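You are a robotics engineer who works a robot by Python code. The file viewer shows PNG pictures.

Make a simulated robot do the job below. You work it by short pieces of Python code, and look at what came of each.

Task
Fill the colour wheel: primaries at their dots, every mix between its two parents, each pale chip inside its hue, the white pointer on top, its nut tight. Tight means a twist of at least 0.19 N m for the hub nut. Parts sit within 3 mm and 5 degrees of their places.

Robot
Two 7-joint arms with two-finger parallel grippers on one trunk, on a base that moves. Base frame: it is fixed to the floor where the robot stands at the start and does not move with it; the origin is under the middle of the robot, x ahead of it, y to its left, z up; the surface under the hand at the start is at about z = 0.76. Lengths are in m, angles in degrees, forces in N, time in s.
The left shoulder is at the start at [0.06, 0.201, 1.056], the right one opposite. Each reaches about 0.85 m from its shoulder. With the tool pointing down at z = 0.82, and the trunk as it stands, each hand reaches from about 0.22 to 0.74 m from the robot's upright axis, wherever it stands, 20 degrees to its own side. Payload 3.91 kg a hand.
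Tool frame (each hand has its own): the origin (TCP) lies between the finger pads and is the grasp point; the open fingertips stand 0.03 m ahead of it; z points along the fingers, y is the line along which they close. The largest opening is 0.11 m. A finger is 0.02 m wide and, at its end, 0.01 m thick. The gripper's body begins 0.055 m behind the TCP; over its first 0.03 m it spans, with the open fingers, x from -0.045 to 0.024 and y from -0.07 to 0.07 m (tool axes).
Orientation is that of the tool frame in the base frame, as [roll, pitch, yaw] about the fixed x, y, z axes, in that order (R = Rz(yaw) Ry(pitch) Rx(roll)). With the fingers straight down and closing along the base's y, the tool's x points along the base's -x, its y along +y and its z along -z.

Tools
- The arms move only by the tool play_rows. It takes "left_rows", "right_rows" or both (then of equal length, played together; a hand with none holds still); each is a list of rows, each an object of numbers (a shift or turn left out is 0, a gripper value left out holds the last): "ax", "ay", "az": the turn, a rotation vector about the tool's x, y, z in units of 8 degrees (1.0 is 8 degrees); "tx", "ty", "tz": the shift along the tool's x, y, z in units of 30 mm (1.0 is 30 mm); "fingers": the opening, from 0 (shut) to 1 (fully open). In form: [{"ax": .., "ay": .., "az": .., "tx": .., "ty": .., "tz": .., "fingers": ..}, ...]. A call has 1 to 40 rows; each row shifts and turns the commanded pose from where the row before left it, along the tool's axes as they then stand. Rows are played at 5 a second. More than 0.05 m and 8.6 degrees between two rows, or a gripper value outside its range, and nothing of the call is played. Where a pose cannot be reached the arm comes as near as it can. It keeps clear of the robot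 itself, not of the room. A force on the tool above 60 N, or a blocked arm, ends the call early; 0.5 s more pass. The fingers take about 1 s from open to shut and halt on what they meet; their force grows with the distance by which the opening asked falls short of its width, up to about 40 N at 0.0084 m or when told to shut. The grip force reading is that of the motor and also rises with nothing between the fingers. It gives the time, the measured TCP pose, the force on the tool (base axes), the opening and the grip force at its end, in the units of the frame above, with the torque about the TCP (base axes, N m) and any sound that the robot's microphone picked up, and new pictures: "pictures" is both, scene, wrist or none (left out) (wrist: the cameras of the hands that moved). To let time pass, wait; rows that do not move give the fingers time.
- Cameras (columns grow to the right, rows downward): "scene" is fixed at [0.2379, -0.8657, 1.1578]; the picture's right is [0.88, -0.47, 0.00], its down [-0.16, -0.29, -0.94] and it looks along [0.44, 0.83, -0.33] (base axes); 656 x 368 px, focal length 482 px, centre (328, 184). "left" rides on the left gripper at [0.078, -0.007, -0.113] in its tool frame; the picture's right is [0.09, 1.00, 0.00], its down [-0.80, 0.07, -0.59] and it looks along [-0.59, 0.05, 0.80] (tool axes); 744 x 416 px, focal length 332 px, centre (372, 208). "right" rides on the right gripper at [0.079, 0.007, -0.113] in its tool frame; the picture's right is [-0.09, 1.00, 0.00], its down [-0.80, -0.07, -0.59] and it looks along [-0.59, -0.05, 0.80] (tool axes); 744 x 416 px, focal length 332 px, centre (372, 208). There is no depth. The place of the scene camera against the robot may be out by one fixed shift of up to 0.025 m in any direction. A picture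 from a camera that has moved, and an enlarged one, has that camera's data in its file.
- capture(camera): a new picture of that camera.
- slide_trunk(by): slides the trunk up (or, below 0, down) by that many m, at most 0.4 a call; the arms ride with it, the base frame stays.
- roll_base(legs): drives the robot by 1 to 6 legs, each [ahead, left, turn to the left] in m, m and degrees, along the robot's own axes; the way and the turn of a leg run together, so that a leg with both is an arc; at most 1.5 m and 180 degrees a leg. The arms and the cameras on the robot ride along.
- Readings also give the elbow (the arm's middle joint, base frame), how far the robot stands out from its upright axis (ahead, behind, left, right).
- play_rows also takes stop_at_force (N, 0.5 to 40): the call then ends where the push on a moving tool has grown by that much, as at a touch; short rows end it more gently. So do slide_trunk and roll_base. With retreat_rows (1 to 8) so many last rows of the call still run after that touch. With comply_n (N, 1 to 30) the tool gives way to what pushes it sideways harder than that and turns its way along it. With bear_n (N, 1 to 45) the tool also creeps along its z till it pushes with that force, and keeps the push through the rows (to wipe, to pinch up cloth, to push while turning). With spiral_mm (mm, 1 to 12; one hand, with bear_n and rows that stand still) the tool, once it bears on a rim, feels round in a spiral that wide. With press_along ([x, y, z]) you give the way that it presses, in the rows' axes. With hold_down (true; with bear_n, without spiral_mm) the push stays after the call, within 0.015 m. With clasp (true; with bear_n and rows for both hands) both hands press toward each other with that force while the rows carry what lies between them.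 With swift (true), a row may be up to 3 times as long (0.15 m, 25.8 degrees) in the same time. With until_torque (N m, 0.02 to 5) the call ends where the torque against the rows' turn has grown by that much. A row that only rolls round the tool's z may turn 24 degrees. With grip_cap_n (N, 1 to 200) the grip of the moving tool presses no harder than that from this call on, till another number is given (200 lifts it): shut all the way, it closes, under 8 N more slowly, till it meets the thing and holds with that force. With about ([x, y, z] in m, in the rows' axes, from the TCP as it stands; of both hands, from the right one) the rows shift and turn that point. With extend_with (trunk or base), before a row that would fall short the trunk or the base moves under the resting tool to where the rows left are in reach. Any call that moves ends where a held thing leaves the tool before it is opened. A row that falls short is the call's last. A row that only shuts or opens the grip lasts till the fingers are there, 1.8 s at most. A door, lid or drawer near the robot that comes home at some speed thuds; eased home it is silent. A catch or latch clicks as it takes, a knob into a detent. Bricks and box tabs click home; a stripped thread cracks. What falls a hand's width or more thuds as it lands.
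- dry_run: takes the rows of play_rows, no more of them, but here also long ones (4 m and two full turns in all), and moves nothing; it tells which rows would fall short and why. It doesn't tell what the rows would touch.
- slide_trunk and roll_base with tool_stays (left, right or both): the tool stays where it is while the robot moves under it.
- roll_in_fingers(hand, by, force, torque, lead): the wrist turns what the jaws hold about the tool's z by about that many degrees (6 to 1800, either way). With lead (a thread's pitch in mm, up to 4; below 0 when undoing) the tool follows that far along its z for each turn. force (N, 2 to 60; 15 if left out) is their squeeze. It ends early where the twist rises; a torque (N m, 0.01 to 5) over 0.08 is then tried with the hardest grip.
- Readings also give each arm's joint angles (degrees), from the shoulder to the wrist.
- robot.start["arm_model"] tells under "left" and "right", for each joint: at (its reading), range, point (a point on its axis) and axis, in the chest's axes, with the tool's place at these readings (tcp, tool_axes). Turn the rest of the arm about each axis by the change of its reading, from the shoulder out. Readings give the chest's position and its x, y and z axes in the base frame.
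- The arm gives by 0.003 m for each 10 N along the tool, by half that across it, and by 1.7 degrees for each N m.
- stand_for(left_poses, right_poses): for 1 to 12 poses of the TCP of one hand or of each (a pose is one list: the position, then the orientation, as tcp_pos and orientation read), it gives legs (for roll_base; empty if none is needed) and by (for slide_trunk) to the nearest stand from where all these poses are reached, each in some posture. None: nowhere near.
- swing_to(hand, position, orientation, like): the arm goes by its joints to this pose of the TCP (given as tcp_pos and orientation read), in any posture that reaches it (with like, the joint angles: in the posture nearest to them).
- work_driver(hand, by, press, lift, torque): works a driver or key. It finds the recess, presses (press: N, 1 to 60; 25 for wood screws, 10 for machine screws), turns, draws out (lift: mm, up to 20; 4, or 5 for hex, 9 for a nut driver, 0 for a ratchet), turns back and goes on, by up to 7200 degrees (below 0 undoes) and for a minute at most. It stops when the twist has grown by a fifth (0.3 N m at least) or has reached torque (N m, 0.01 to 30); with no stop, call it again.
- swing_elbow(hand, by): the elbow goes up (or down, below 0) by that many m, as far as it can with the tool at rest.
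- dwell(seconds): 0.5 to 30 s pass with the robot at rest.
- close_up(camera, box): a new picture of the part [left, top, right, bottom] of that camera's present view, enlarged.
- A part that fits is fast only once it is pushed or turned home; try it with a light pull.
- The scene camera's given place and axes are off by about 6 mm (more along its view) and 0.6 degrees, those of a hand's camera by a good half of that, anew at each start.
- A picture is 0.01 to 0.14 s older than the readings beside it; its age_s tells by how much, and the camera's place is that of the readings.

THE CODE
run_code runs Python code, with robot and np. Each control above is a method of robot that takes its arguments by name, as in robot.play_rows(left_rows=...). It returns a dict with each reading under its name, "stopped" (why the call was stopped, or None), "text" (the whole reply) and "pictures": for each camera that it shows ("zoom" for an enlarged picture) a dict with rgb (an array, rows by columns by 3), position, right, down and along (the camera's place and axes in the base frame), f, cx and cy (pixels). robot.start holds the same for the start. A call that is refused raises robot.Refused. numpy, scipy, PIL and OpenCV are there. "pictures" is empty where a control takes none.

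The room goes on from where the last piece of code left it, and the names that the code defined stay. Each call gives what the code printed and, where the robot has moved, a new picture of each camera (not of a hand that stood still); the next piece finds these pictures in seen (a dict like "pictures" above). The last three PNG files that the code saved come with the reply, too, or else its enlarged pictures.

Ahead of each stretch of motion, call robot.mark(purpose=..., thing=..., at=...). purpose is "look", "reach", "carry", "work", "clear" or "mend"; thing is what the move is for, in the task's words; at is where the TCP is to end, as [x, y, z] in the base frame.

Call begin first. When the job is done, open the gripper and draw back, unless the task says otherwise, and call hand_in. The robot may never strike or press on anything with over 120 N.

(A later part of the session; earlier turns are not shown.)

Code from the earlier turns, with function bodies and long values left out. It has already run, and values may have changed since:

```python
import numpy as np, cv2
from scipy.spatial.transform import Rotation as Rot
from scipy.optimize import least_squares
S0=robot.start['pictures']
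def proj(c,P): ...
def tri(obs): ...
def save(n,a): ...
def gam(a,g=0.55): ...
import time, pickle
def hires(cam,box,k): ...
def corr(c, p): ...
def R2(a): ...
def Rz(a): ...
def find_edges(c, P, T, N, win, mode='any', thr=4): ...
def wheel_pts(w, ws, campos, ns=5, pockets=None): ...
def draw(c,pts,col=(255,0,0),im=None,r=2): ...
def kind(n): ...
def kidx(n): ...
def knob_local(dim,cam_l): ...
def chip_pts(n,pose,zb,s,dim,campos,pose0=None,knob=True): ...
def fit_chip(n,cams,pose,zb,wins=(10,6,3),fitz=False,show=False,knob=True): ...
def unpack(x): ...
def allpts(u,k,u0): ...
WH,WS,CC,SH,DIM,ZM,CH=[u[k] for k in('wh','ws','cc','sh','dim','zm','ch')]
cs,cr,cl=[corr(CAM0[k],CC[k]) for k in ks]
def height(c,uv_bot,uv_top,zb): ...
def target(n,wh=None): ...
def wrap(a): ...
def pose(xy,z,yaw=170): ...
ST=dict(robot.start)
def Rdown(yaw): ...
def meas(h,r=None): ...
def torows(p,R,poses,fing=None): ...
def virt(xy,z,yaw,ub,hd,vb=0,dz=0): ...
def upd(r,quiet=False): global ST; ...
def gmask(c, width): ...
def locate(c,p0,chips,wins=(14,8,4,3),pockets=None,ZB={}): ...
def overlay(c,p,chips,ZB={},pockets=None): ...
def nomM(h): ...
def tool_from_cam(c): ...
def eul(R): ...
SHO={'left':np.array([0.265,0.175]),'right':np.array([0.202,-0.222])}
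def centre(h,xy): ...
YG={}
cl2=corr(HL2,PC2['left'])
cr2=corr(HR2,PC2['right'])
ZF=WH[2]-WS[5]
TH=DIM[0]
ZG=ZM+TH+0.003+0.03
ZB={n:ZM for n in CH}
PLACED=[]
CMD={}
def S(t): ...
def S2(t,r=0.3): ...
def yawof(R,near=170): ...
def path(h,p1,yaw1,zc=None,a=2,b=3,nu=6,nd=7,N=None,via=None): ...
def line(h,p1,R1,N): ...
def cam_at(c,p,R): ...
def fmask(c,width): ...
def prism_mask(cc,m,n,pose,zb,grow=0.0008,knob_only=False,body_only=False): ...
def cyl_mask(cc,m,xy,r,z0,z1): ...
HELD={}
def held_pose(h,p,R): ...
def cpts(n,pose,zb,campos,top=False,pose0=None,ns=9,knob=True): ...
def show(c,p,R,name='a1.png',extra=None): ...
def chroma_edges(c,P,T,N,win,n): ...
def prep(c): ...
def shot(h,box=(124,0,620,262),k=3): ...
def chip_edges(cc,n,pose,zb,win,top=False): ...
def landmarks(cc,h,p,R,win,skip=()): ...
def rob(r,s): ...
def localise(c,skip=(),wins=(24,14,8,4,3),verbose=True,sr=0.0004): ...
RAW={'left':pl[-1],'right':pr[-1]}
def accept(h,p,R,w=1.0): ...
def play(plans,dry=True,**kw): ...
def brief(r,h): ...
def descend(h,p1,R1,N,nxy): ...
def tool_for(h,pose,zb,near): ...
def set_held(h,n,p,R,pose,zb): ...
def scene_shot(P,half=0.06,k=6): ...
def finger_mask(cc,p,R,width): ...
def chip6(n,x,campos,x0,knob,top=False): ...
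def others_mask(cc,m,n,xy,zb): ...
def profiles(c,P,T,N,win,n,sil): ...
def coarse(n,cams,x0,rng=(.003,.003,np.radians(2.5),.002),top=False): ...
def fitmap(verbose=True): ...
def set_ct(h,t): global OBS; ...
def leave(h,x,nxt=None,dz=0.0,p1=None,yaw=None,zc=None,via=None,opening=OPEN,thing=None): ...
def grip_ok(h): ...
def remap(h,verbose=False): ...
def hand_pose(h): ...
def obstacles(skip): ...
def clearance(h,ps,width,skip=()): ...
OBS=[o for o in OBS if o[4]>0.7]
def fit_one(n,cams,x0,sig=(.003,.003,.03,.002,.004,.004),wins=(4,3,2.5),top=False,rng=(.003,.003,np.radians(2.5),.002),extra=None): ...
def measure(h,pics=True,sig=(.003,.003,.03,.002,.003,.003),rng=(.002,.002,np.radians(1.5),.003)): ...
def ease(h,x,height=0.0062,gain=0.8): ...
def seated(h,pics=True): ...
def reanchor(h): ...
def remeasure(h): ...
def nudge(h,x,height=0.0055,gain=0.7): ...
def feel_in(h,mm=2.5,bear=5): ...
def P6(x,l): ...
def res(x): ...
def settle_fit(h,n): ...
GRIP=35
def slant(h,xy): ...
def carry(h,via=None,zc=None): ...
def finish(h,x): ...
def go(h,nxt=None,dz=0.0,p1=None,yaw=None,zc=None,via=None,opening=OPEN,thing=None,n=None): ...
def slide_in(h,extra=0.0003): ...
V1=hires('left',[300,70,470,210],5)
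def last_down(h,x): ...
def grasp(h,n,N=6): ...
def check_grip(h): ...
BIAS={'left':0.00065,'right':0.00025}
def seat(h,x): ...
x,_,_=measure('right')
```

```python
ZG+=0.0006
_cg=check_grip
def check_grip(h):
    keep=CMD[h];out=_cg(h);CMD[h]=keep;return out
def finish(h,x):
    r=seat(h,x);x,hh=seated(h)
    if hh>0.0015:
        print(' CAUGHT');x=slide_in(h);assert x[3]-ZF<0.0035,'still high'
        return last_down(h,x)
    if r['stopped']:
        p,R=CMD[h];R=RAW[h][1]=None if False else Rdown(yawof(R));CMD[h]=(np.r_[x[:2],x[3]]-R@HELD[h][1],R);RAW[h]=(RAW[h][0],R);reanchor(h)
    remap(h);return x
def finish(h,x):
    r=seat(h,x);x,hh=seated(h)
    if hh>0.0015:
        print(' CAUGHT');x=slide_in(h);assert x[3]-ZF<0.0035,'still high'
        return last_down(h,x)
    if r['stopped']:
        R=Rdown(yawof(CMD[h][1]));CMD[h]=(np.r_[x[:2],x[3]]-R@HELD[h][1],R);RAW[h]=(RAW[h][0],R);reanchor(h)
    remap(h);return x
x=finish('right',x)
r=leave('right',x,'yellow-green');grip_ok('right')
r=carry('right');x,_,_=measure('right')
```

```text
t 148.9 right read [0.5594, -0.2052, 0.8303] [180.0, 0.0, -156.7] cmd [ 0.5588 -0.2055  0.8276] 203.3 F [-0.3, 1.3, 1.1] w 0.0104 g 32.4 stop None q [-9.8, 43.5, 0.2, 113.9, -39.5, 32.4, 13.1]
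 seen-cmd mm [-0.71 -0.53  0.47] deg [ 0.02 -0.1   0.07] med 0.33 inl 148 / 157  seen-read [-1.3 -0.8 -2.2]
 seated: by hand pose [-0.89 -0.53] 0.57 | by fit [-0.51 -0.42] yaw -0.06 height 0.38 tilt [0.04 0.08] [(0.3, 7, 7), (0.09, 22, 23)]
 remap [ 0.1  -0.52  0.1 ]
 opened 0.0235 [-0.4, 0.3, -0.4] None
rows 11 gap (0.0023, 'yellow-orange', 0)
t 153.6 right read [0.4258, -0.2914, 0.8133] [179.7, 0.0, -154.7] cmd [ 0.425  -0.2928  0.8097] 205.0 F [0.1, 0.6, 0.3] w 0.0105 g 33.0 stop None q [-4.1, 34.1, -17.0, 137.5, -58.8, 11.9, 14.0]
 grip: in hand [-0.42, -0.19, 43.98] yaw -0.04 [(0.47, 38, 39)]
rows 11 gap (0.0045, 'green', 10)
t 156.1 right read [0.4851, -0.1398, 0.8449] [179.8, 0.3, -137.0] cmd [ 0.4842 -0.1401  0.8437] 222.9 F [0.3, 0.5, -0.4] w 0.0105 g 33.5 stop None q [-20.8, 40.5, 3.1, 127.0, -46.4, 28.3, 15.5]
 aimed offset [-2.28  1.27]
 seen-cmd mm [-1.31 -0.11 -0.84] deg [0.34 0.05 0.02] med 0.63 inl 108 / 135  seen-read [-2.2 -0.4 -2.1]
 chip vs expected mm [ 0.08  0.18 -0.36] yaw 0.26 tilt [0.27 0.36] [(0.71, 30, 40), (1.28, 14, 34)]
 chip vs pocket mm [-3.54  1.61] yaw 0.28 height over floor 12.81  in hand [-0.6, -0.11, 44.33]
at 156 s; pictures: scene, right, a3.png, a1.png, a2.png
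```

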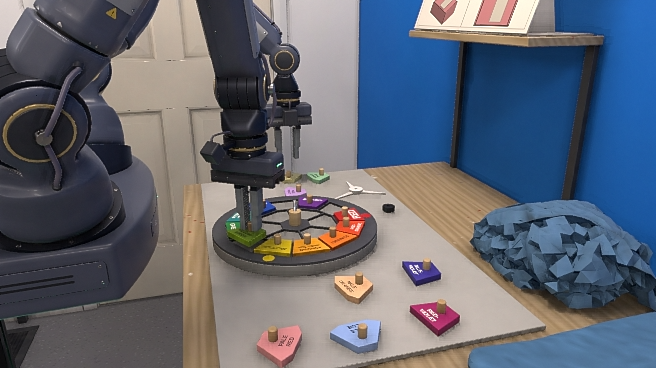

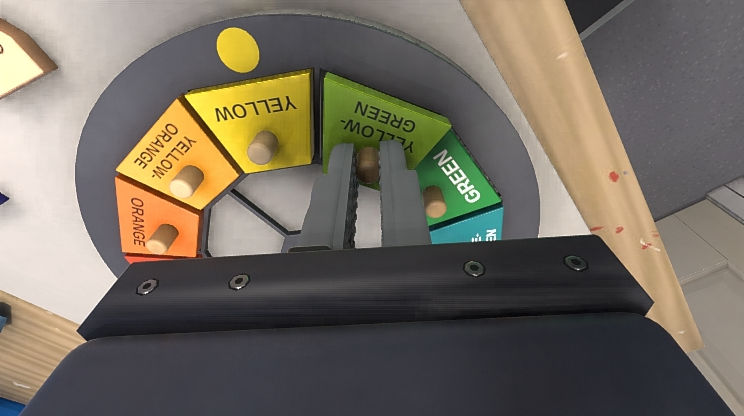

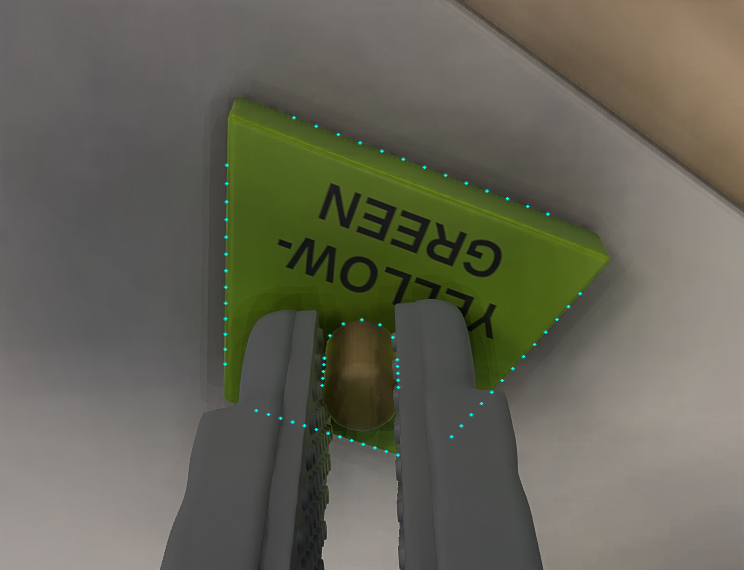

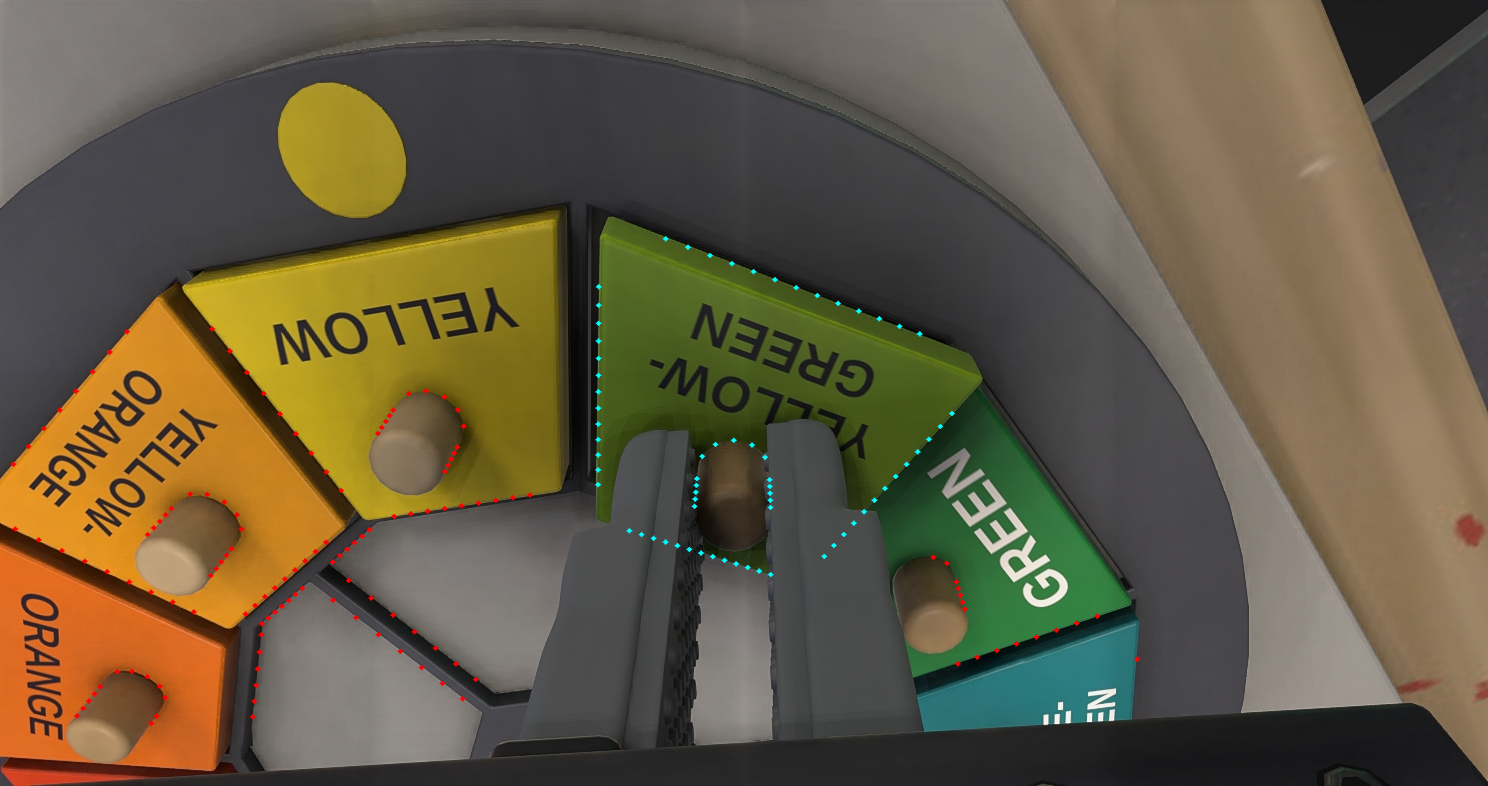

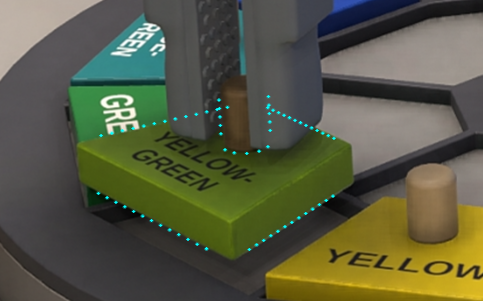

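```python
def ring_pts(par,campos):
    Rd,rd,zd,Rr=par;P=[];T=[];N=[];kd=[]
    a=np.linspace(0,2*np.pi,24,endpoint=False)
    for k in(0,4,8):
        b=WH[3]+np.radians(30*k);u=np.c_[np.cos(a),np.sin(a)]
        P.append(np.c_[WH[:2]+Rd*np.array([np.cos(b),np.sin(b)])+rd*u,0*a+WH[2]+zd]);N.append(np.c_[u,0*a]);T.append(np.c_[-u[:,1],u[:,0],0*a])
    a=np.linspace(0,2*np.pi,131,endpoint=False);u=np.c_[np.cos(a),np.sin(a)];keep=((campos[:2]-WH[:2]-0.152*u)*u).sum(1)<-0.015;u=u[keep];a=a[keep]
    P.append(np.c_[WH[:2]+Rr*u,0*a+WH[2]]);N.append(np.c_[u,0*a]);T.append(np.c_[-u[:,1],u[:,0],0*a])
    return np.vstack(P),np.vstack(T),np.vstack(N)
RING=np.array([0.1397,0.009,0.0002,0.152]);views=[cs,cr,cl,cr2,cl2]
for win in(10,5,3):
    M=[find_edges(c,*ring_pts(RING,c['position']),win,'any',6) for c in views]
    f=lambda z:np.concatenate([((proj(c,ring_pts(z,c['position'])[0])-q)*nn).sum(1)[ok] for c,(q,nn,ok) in zip(views,M)])
    s=least_squares(f,RING,x_scale=1e-3,loss='cauchy',f_scale=max(.7,win/4));RING=s.x
print(RING,np.median(np.abs(s.fun)),len(s.fun))
def landmark_sets(cc,base,skip,win,centre,rad=0.25):
    m=base.copy();sets=[]
    for n in CH:
        if n not in skip: prism_mask(cc,m,n,CH[n],ZB[n])
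    pk=[(kind(n),kidx(n)) for n in CH if n not in PLACED];cc['mask']=m
    if pk:
        P,T,N=wheel_pts(WH,WS,cc['position'],ns=7,pockets=pk);q,nn,ok=find_edges(cc,P,T,N,win,'up',6);sets.append((None,P[ok],q[ok],nn[ok]))
    P,T,N=ring_pts(RING,cc['position']);q,nn,ok=find_edges(cc,P,T,N,win,'any',6);sets.append((None,P[ok],q[ok],nn[ok]))
    for n in CH:
        if n in skip or np.linalg.norm(CH[n][:2]-centre[:2])>rad: continue
        m=base.copy();dn=np.linalg.norm(CH[n][:2]-cc['position'][:2])
        for o in CH:
            if o!=n and o not in skip and np.linalg.norm(CH[o][:2]-CH[n][:2])<0.11 and np.linalg.norm(CH[o][:2]-cc['position'][:2])<dn: prism_mask(cc,m,o,CH[o],ZB[o],0.0003,knob_only=n in PLACED)
        cyl_mask(cc,m,CH[n][:2],DIM[1]*.7,ZB[n]+TH+.004,ZB[n]+TH+.014)
        cc['mask']=m;P,q,nn,ok=chip_edges(cc,n,CH[n],ZB[n],win,top=n in PLACED)
        if ok.sum()>2: sets.append((n if n in PLACED else None,P[ok],q[ok],nn[ok]))
    return sets
def base_mask(cc,m,h,p,R):
    if h in HELD and HELD[h][0] in CH:
        ps,zb=held_pose(h,p,R);prism_mask(cc,m,HELD[h][0],ps,zb,0.002)
    cyl_mask(cc,m,WH[:2],0.012,WH[2],0.817);cyl_mask(cc,m,WH[:2],0.004,0.817,0.838);return m
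def localise(c,skip=(),wins=(20,10,5,3,3),verbose=True,sr=0.002,G=None):
    h=c['cam'];p0,R0=CMD[h];x=np.zeros(6)
    if h in HELD: skip=(*skip,HELD[h][0])
    f=lambda x:(p0+x[:3],Rot.from_rotvec(x[3:6]).as_matrix()@R0)
    for win in wins:
        p,R=f(x);cc=cam_at(c,p,R);sets=[(0,*s) for s in landmark_sets(cc,base_mask(cc,c['gm'].copy(),h,p,R),skip,win,p)]
        if G is not None and win<6:
            sets+=[(1,*s) for s in landmark_sets(G,base_mask(G,finger_mask(G,p,R,ST[h+'_gripper_width']),h,p,R),skip,win,WH,0.12) if s[0]]
        nm=sorted({s[1] for s in sets if s[1]}) if win<6 else []
        def err(z):
            cams=[cam_at(c,*f(z)),G];out=[]
            for k,n,P,q,nn in sets:
                if n in nm:
                    d=z[6+3*nm.index(n):9+3*nm.index(n)];o=np.r_[CH[n][:2],0];P=(P-o)@Rz(d[2]).T+o+[d[0],d[1],0]
                out.append(((proj(cams[k],P)-q)*nn).sum(1))
            return np.concatenate(out)
        fs=max(.8,win/4);k=1 if win<6 else 0.3;sg=np.r_[[.003,.003,.001,sr,sr,sr*2],np.tile([.00012,.00012,.003],len(nm))]
        z=least_squares(lambda z:np.r_[rob(err(z),fs)*k,z/sg],np.r_[x,np.zeros(3*len(nm))],x_scale=0.01).x;x=z[:6];e=err(z)
        for i,n in enumerate(nm): CH[n]=CH[n]+z[6+3*i:9+3*i]
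    p,R=f(x);c['fit']=(np.vstack([s[2] for s in sets if s[0]==0]),None)
    if verbose: print(' seen-cmd mm',(x[:3]*1e3).round(2),'deg',np.degrees(x[3:]).round(2),'med',np.median(np.abs(e)).round(2),'inl',(np.abs(e)<1.2).sum(),'/',len(e),'fixed',sum(len(s[2]) for s in sets if not s[1]),' seen-read',((p-meas(h)[0])*1e3).round(1))
    c['q']=(np.median(np.abs(e)),(np.abs(e)<1.2).sum());return p,R
def wheel_shot():
    G=hires('scene',[208,186,382,272],5);prep(G);return corr(G,CC['scene'])
def measure(h,pics=True,sig=(.003,.003,.03,.0005,.003,.003),rng=(.0015,.0015,np.radians(1),.0015)):
    n=HELD[h][0];c=shot(h);p,R=localise(c,G=wheel_shot());accept(h,p,R)
    q,zb=held_pose(h,p,R);cc=cam_at(c,p,R);cc['mask']=c['gm'].copy();others_mask(cc,cc['mask'],n,q[:2],zb)
    G=scene_shot(np.r_[q[:2],zb+.008],k=7);G['mask']=finger_mask(G,p,R,ST[h+'_gripper_width']);others_mask(G,G['mask'],n,q[:2],zb)
    ex=lambda x:[((R.T@(np.array([x[0],x[1],x[3]])-p))[1])/0.0001]
    x0=np.r_[q,zb,0,0];x,qual,pts=fit_one(n,[cc,G],x0,sig,rng=rng,extra=ex)
    T=target(n);d=x[:2]-T[:2]
    print(' chip vs expected mm',((x-x0)[[0,1,3]]*1e3).round(2),'yaw',np.degrees(x[2]-x0[2]).round(2),'tilt',np.degrees(x[4:]).round(2),qual)
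    set_held(h,n,p,R,x[:3],x[3])
    print(' chip vs pocket mm',(d*1e3).round(2),'yaw',wrap(np.degrees(x[2]-T[2])).round(2),'height over floor',round((x[3]-ZF)*1e3,2),' in hand',(HELD[h][1]*1e3).round(2).tolist())
    if pics: show(c,p,R,'a1.png',pts[0]);save('a2.png',draw(G,proj(G,pts[1]),col=(0,255,255),r=1))
    return x,qual,c['q']
OBS.pop();t=time.time();x,_,_=measure('right');print(time.time()-t)
for n in PLACED: print(n,((CH[n][:2]-target(n)[:2])*1e3).round(2),wrap(np.degrees(CH[n][2]-target(n)[2])).round(2))
```

```text
[0.13903305 0.00952135 0.00069624 0.15144646] 0.16176366695168398 444
 seen-cmd mm [ 0.21 -0.12 -0.28] deg [ 0.09 -0.12  0.05] med 0.2 inl 368 / 379 fixed 68  seen-read [-2.  -0.6 -2.3]
 chip vs expected mm [-0.08 -0.27  0.34] yaw -0.37 tilt [0.11 0.28] [(0.5, 40, 40), (0.88, 26, 34)]
 chip vs pocket mm [-3.32  1.29] yaw -0.04 height over floor 12.87  in hand [-0.36, -0.26, 43.99]
9.578099489212036
yellow [ 0.28 -0.3 ] 0.0
red [-0.01 -0.77] 0.08
blue [ 0.4 -0.3] 0.1
orange [0.3  0.16] -0.09
green [ 0.42 -0.42] 0.18
violet [-0.19 -0.41] -0.04
red-orange [-0.1  -0.66] -0.25
blue-green [0.18 0.16] -0.09
yellow-orange [-0.32 -0.46] 0.04
at 156 s; pictures: a1.png, a2.png
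```

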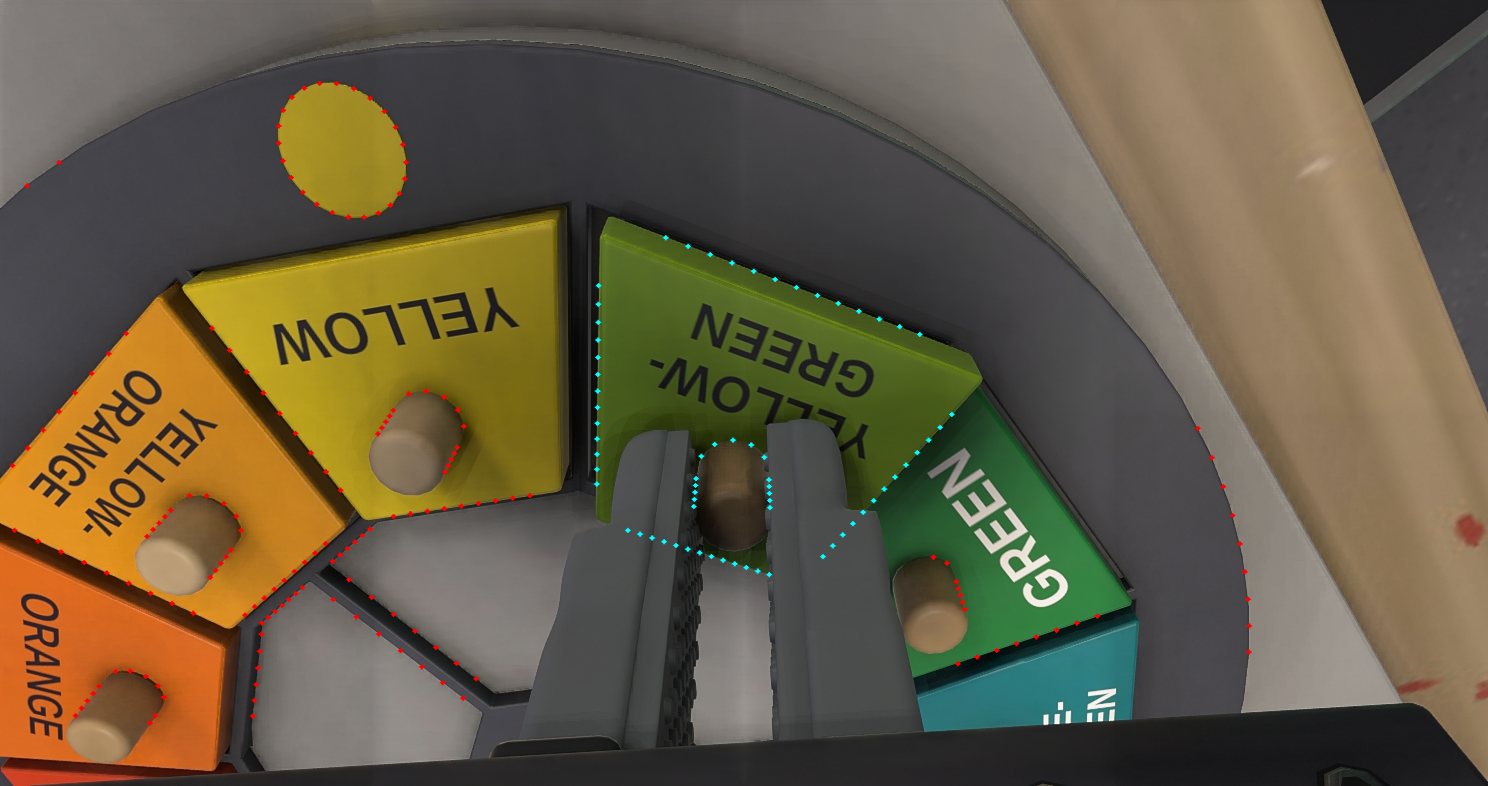

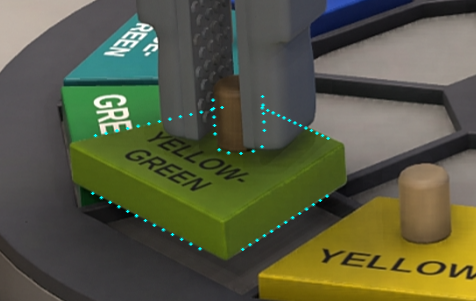

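```python
BIAS={'left':(0.00065,0.0),'right':(-0.0001,0.0004)}
def seat(h,x):
    n=HELD[h][0];T=target(n);p,R=CMD[h];o=np.array([x[0],x[1],x[3]]);da=np.radians(wrap(np.degrees(T[2]-x[2])));H=x[3]-ZF;ps=[]
    rr=T[:2]-SHO[h];rr/=np.linalg.norm(rr);tt=np.array([-rr[1],rr[0]])*(1 if h=='left' else -1);aim=T[:2]-BIAS[h][0]*rr-BIAS[h][1]*tt
    print(' r',rr.round(2),'t',tt.round(2))
    for i,z in enumerate([H-.0012,H-.0012-(H-.0068)/3,H-.0012-2*(H-.0068)/3,.0056,.0044,.0033,.0016,0.0001]):
        f=min((H-z)/(H-.0048),1);a=da*min(1,(i+1)/3)
        ps.append((np.r_[x[:2]+f*(aim-x[:2]),ZF+z]+Rz(a)@(p-o),Rz(a)@R))
    return play({h:(ps,None)},stop_at_force=5)
x=finish('right',x)
r=leave('right',x,'blue-violet');grip_ok('right')
r=carry('right');x,_,_=measure('right')
```

```text
r [0.96 0.27] t [ 0.27 -0.96]
t 158.1 right read [0.4877, -0.1414, 0.8333] [179.7, 0.3, -137.1] cmd [ 0.4864 -0.1412  0.8298] 223.0 F [-0.6, 0.3, -0.2] w 0.0105 g 33.4 stop None q [-20.9, 42.8, 1.5, 126.4, -47.9, 26.4, 16.3]
 seen-cmd mm [-0.03 -1.07  0.73] deg [ 0.05 -0.06 -0.07] med 0.18 inl 141 / 149 fixed 61  seen-read [-1.3 -0.9 -2.8]
 seated: by hand pose [-0.   -0.61] 0.83 | by fit [-0.   -0.71] yaw -0.32 height 1.02 tilt [-0.16  0.05] [(0.53, 22, 27), (0.45, 6, 8)]
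 remap [1.   0.53 0.95]
 opened 0.0224 [-0.8, 0.0, 0.9] None
rows 16 gap (0.0036, 'blue-violet', 15)
t 164.3 right read [0.7009, -0.3406, 0.812] [179.9, 0.1, -120.0] cmd [ 0.7015 -0.3419  0.8097] 240.0 F [-0.8, 0.1, -0.6] w 0.0106 g 33.6 stop None q [13.1, 56.4, 12.2, 76.7, -39.2, 52.2, -49.5]
 grip: in hand [-2.87, -0.03, 43.61] yaw 0.42 [(0.09, 33, 33)]
rows 21 gap (0.0038, 'blue', 20)
t 168.9 right read [0.5942, -0.0151, 0.8451] [-180.0, -0.2, 154.1] cmd [ 0.594  -0.016   0.8433] 154.1 F [0.4, 0.0, 0.2] w 0.0106 g 33.3 stop None q [-37.5, 57.7, -3.6, 94.6, -20.0, 41.2, 68.9]
 aimed offset [-2.48  0.8 ]
 seen-cmd mm [ 0.14  1.39 -0.28] deg [ 0.11  0.13 -0.02] med 0.25 inl 539 / 567 fixed 191  seen-read [-0.1  0.4 -2.1]
 chip vs expected mm [ 0.14  0.08 -0.35] yaw -0.13 tilt [-0.16  0.16] [(0.35, 31, 33), (0.36, 26, 36)]
 chip vs pocket mm [-2.3   2.34] yaw -0.15 height over floor 13.36  in hand [-2.96, 0.1, 43.96]
at 169 s; pictures: scene, right, a3.png, a1.png, a2.png
```

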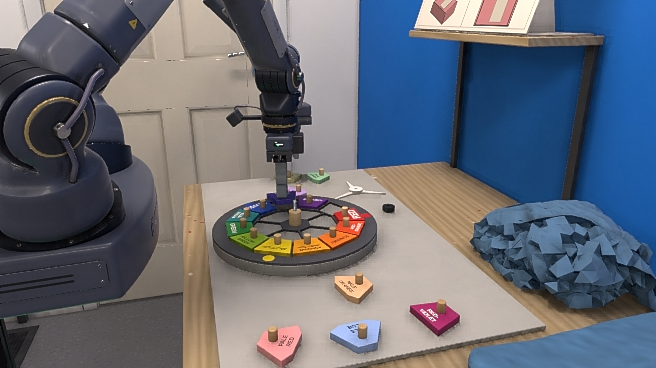

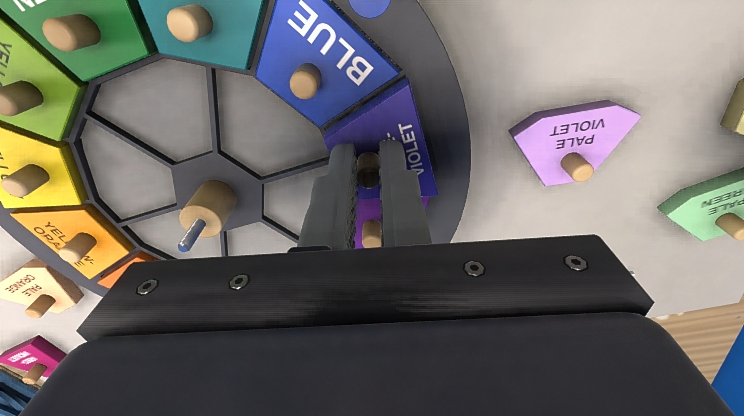

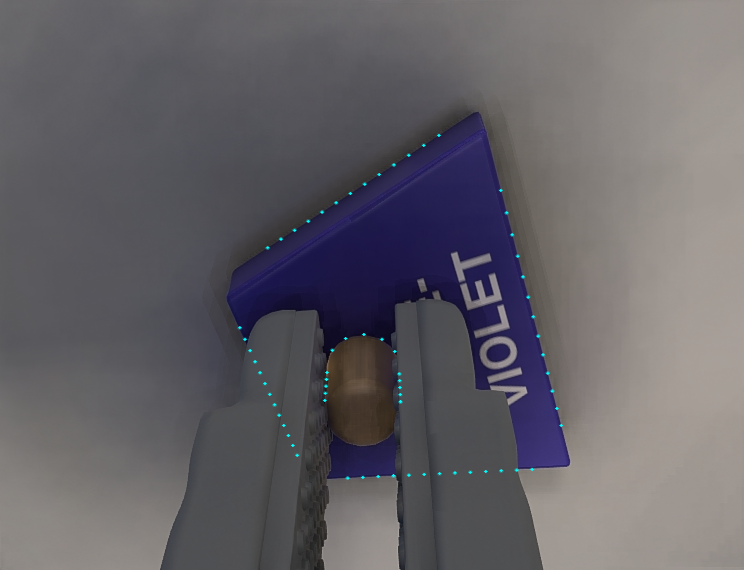

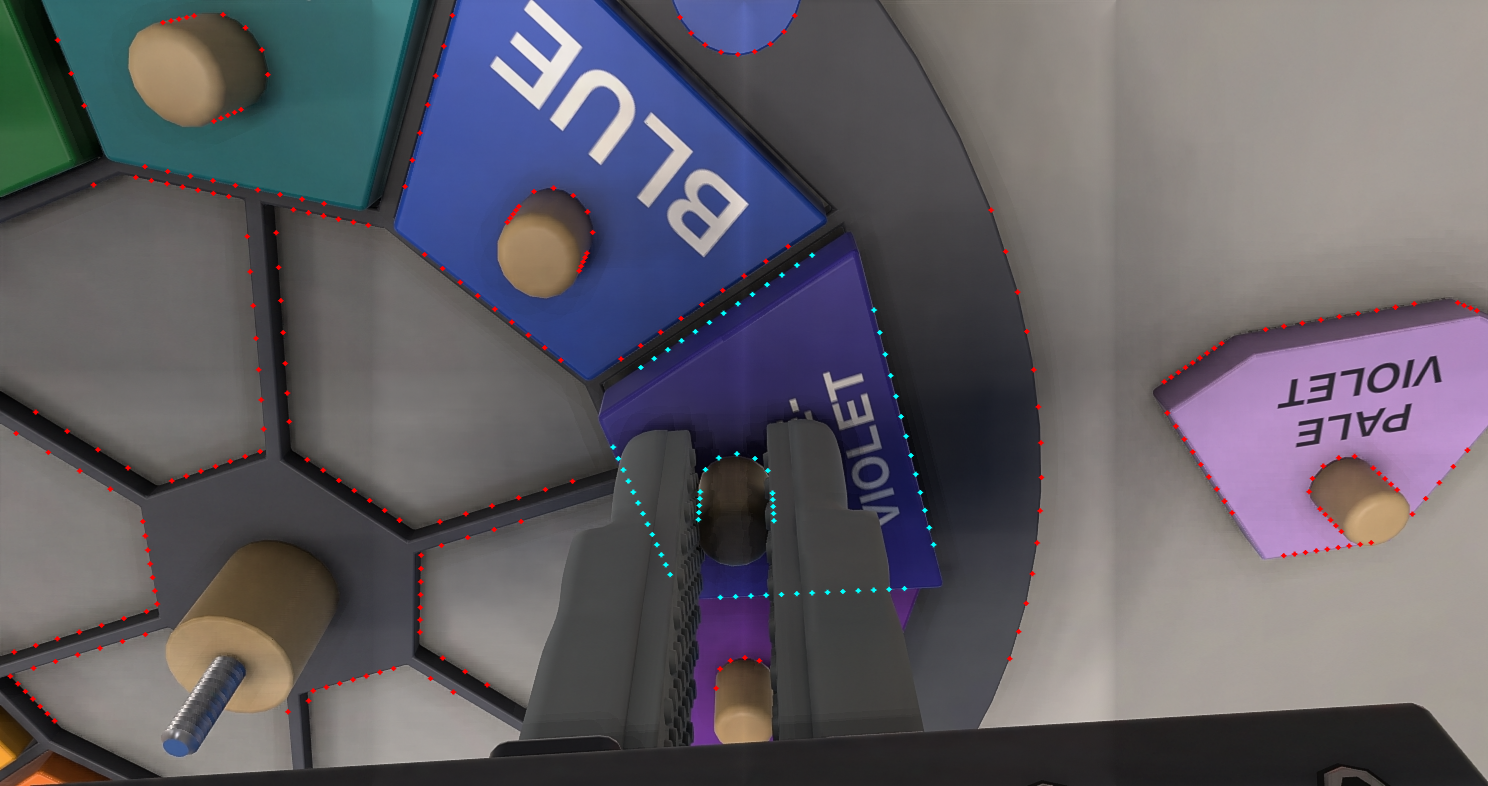

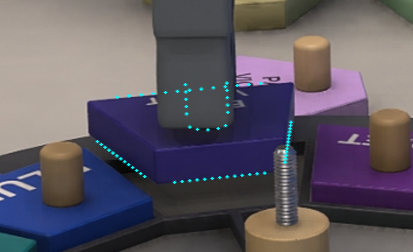

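```python
print('cloth corner',tri([(corr(S0['scene'],CC['scene']),478,348),(cr2,(197-225)*4,157*4)]))
BIAS['right']=(-0.0001,0.00065)
x=finish('right',x)
```

```text
cloth corner (array([ 0.59625581, -0.54554699,  0.79769771]), [array([-8. ,  4.5]), array([-2.5, 31.4])])
 r [0.89 0.46] t [ 0.46 -0.89]
t 171.2 right read [0.5964, -0.017, 0.8368] [179.7, -0.1, 154.4] cmd [ 0.5963 -0.0166  0.8347] 154.4 F [0.3, 1.8, -0.5] w 0.0105 g 33.6 stop stopped in row 8 (right hand): the force on the tool changed by as much as was asked; the commanded pose now lies on the row's line, as far along as the tool got q [-36.9, 58.7, -4.0, 94.9, -20.3, 39.6, 68.5]
   >> stopped in row 8 (right hand): the force on the tool changed by as much as was asked; the commanded pose now lies on the row's line, as far along as the tool got
 seen-cmd mm [-0.51 -0.86 -0.94] deg [-0.01  0.04 -0.18] med 0.27 inl 210 / 232 fixed 168  seen-read [-0.6 -0.4 -3. ]
 seated: by hand pose [-0.47 -0.24] 4.12 | by fit [ 0.03 -0.32] yaw -0.01 height 3.76 tilt [-0.13 -0.01] [(0.15, 18, 20), (0.35, 5, 5)]
 CAUGHT
 seen-cmd mm [-0.51 -0.86 -0.94] deg [-0.01  0.05 -0.18] med 0.26 inl 208 / 230 fixed 167  seen-read [-0.6 -0.4 -3. ]
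 chip vs pocket mm [-0.47 -0.24] yaw -0.03 height over floor 4.12
t 172.6 right read [0.5957, -0.0176, 0.8357] [179.9, -0.1, 154.2] cmd [ 0.5966 -0.017   0.8323] 154.2 F [0.6, 1.3, -0.3] w 0.0106 g 34.1 stop None q [-37.0, 59.0, -4.0, 94.6, -20.3, 39.7, 68.6]
 seen-cmd mm [-0.65 -0.2  -0.1 ] deg [-0.18  0.14 -0.07] med 0.26 inl 199 / 221 fixed 164  seen-read [ 0.2  0.4 -3.5]
 chip vs pocket mm [-0.49 -0.2 ] yaw -0.11 height over floor 2.51
t 173.3 right read [0.5961, -0.0165, 0.8328] [179.9, -0.2, 154.2] cmd [ 0.5959 -0.0172  0.83  ] 154.2 F [-0.1, -0.2, -0.6] w 0.0106 g 33.2 stop None q [-36.9, 59.4, -4.1, 94.3, -20.3, 39.6, 68.6]
 seen-cmd mm [0.95 0.81 0.08] deg [-0.03  0.05  0.01] med 0.27 inl 197 / 217 fixed 163  seen-read [ 0.8  0.1 -2.8]
 seated: by hand pose [0.42 0.58] 0.38 | by fit [0.97 0.51] yaw -0.04 height -0.09 tilt [-0.13  0.01] [(0.17, 18, 20), (0.26, 5, 5)]
at 173 s; pictures: scene, right, s_blue-violet.png
```

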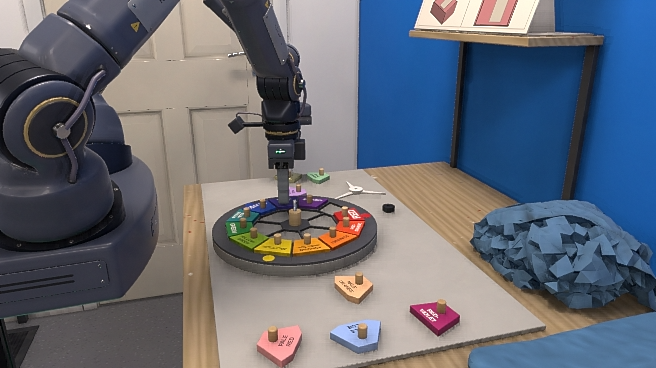

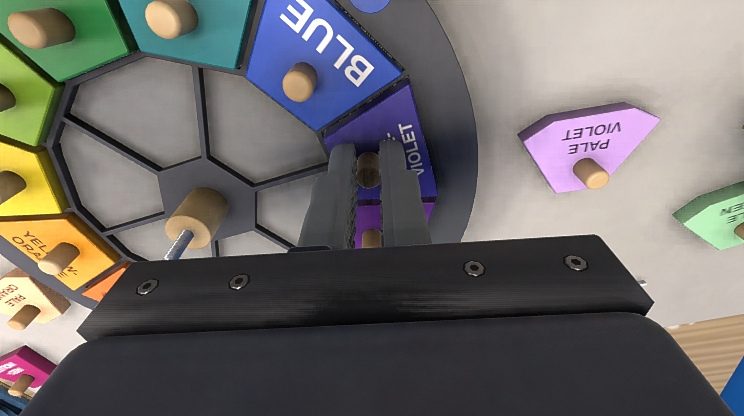

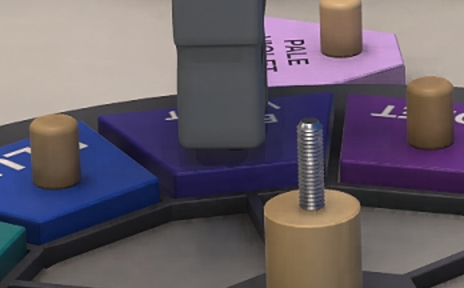

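```python
RK={'o':0.09635,'p':0.04345}
r=leave('right',x,'red-violet');grip_ok('right')
r=carry('right');x,_,_=measure('right')
```

```text
opened 0.0225 [0.4, -0.5, 0.3] None
rows 24 gap (0.0036, 'red-violet', 23)
t 180.8 right read [0.6438, -0.4418, 0.8118] [-179.9, -0.1, -99.7] cmd [ 0.6435 -0.444   0.8097] 260.0 F [1.3, -0.8, 2.7] w 0.0104 g 28.3 stop None q [27.7, 50.5, 15.5, 81.6, -41.8, 50.2, -79.7]
 grip: in hand [-2.16, 0.01, 43.7] yaw -0.13 [(0.12, 34, 34)]
rows 34 gap (0.0039, 'violet', 33)
t 187.9 right read [0.6674, -0.0784, 0.8468] [-179.9, 0.0, 100.1] cmd [ 0.6677 -0.0794  0.8434] 99.6 F [1.1, -0.2, -0.3] w 0.0104 g 28.7 stop None q [-34.1, 60.3, -15.2, 84.0, -6.9, 45.6, 101.5]
 aimed offset [-2.29  1.24]
 seen-cmd mm [ 0.68 -1.77  0.68] deg [-0.03  0.01  0.55] med 0.19 inl 496 / 523 fixed 140  seen-read [ 0.9 -2.8 -2.7]
 chip vs expected mm [ 0.05 -0.01 -0.13] yaw -0.09 tilt [-0.06  0.17] [(0.35, 32, 34), (0.34, 27, 29)]
 chip vs pocket mm [-1.55 -0.55] yaw 0.46 height over floor 14.55  in hand [-2.17, 0.06, 43.83]
at 188 s; pictures: scene, right, a3.png, a1.png, a2.png
```

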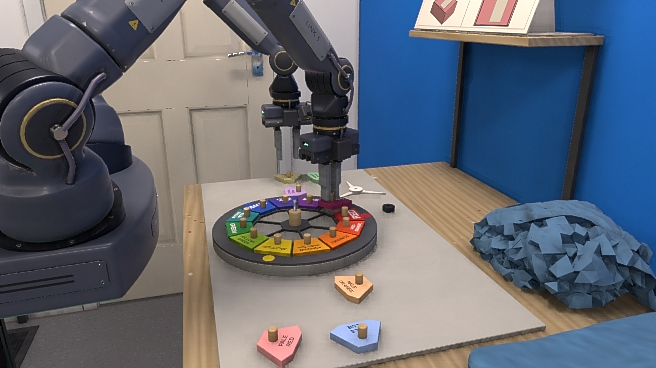

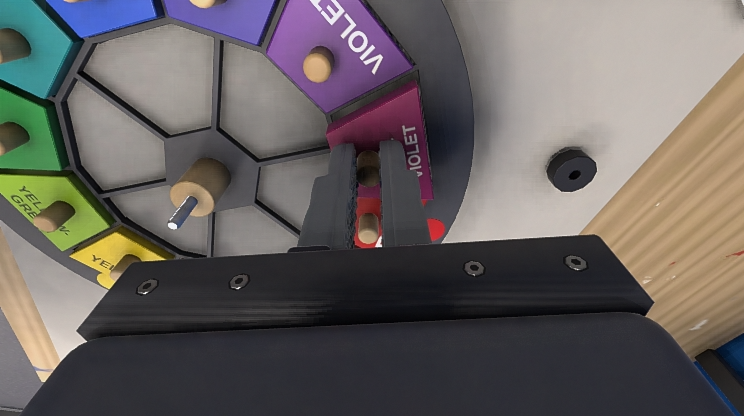

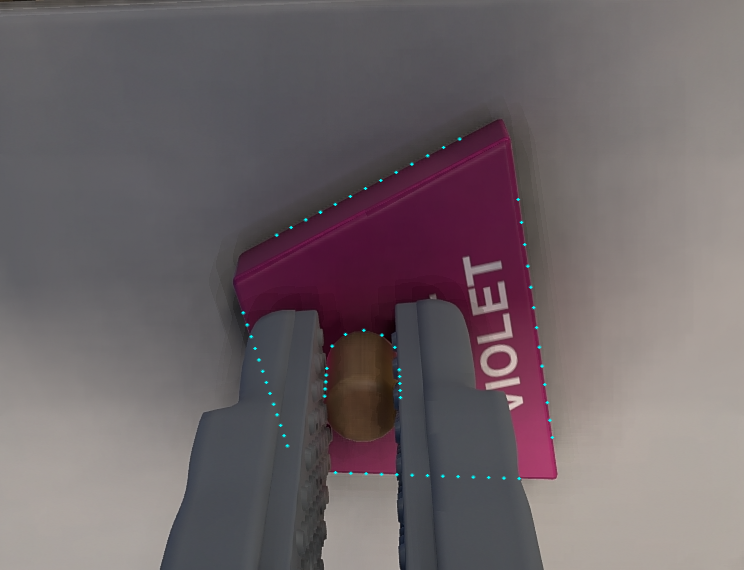

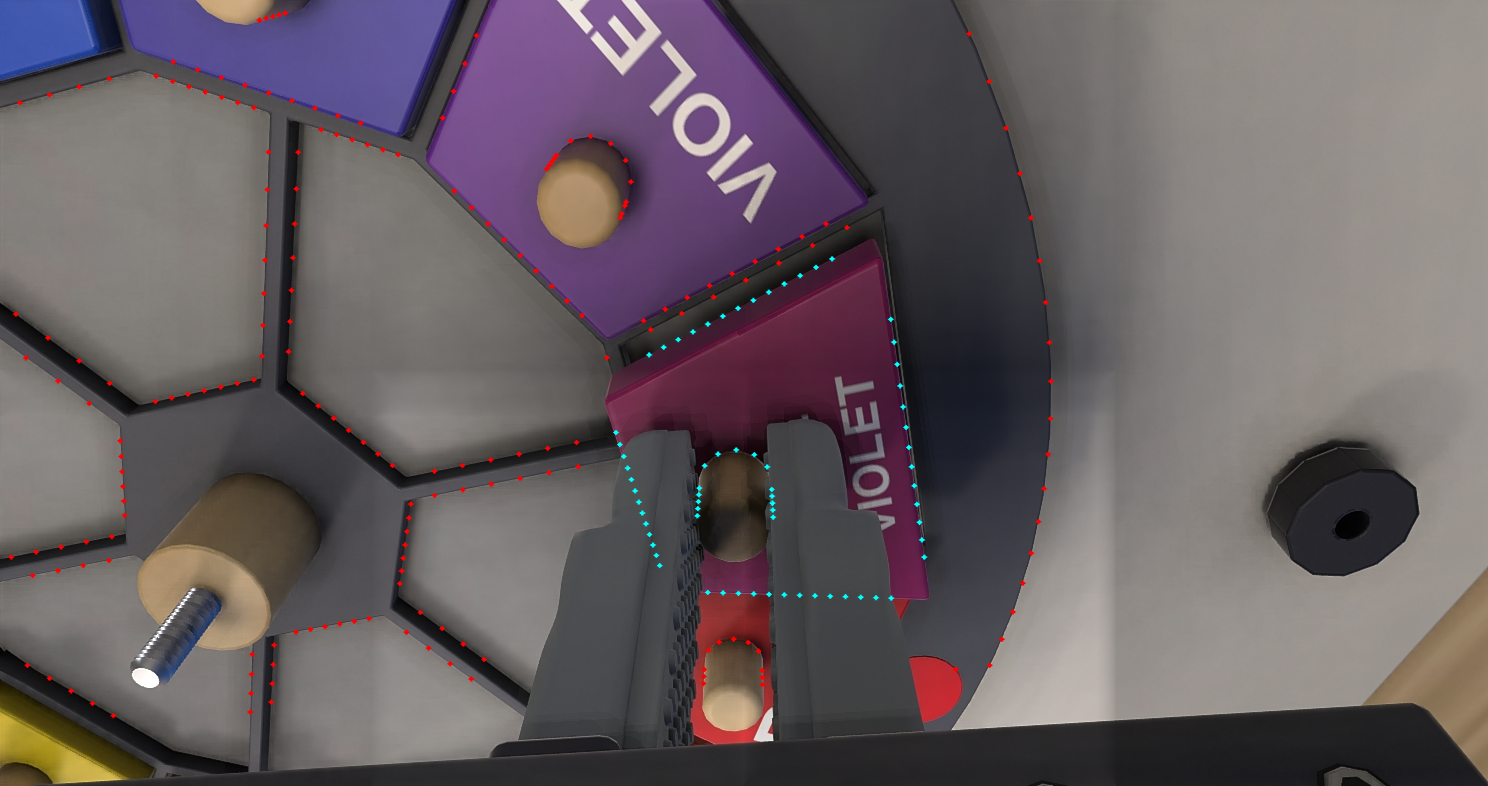

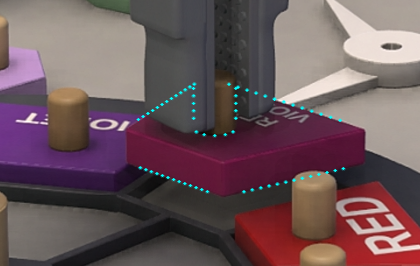

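```python
def seat(h,x):
    n=HELD[h][0];T=target(n);p,R=CMD[h];o=np.array([x[0],x[1],x[3]]);da=np.radians(wrap(np.degrees(T[2]-x[2])));H=x[3]-ZF;ps=[]
    rr=T[:2]-SHO[h];rr/=np.linalg.norm(rr);tt=np.array([-rr[1],rr[0]])*(1 if h=='left' else -1);d=T[:2]-x[:2]
    aim=T[:2]-(0.00065*rr if h=='left' else 0.2*(d@tt)*tt-0.0001*rr)
    print(' r',rr.round(2),'t',tt.round(2),'corr r,t',round(d@rr*1e3,2),round(d@tt*1e3,2))
    for i,z in enumerate([H-.0012,H-.0012-(H-.0068)/3,H-.0012-2*(H-.0068)/3,.0056,.0044,.0033,.0016,0.0001]):
        f=min((H-z)/(H-.0048),1);a=da*min(1,(i+1)/3)
        ps.append((np.r_[x[:2]+f*(aim-x[:2]),ZF+z]+Rz(a)@(p-o),Rz(a)@R))
    return play({h:(ps,None)},stop_at_force=5)
x=finish('right',x)
r=leave('right',x,'pale red');grip_ok('right')
r=carry('right');x,_,_=measure('right')
```

```text
r [0.96 0.28] t [ 0.28 -0.96] corr r,t 1.65 -0.09
t 189.8 right read [0.6696, -0.0794, 0.8328] [-179.9, 0.2, 99.7] cmd [ 0.67   -0.0806  0.8296] 99.7 F [-2.1, -0.6, 2.6] w 0.0104 g 28.5 stop None q [-33.7, 62.3, -15.3, 83.2, -6.6, 44.4, 101.8]
 seen-cmd mm [0.04 0.84 0.17] deg [-0.07  0.07  0.02] med 0.19 inl 152 / 154 fixed 109  seen-read [ 0.5 -0.4 -3. ]
 seated: by hand pose [0.09 0.8 ] 0.28 | by fit [0.31 0.5 ] yaw -0.05 height -0.04 tilt [-0.07  0.23] [(0.23, 20, 21), (0.63, 6, 8)]
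 remap [-0.4   1.16 -0.6 ]
 opened 0.0224 [0.0, -0.7, 0.8] None
rows 20 gap (0.0036, 'red-violet', 0)
t 196.5 right read [0.4229, -0.3894, 0.8127] [-179.9, 0.0, 135.2] cmd [ 0.4208 -0.391   0.8097] 135.0 F [0.9, -0.3, 2.2] w 0.0104 g 28.9 stop None q [10.0, 30.3, -22.7, 129.5, -27.7, 13.7, 33.4]
 grip: in hand [1.63, -0.1, 44.03] yaw 0.28 [(0.29, 32, 39)]
rows 18 gap (0.0068, 'stud', 12)
t 200.4 right read [0.6192, -0.1208, 0.8462] [-180.0, 0.0, 163.8] cmd [ 0.6203 -0.1203  0.8437] 163.6 F [0.4, 0.2, -0.4] w 0.0104 g 29.1 stop None q [-23.5, 51.7, -3.3, 98.4, -25.6, 40.2, 49.7]
 aimed offset [-2.22  1.36]
 seen-cmd mm [-1.75 -1.93  0.59] deg [-0.04 -0.14  0.14] med 0.19 inl 584 / 600 fixed 130  seen-read [-0.6 -1.5 -1.9]
 chip vs expected mm [0.06 0.11 0.27] yaw 0.35 tilt [ 0.18 -0.09] [(0.68, 36, 42), (0.38, 63, 63)]
 chip vs pocket mm [-3.8  -0.49] yaw 0.49 height over floor 14.86  in hand [1.6, 0.03, 43.76]
at 200 s; pictures: scene, right, a3.png, a1.png, a2.png
```

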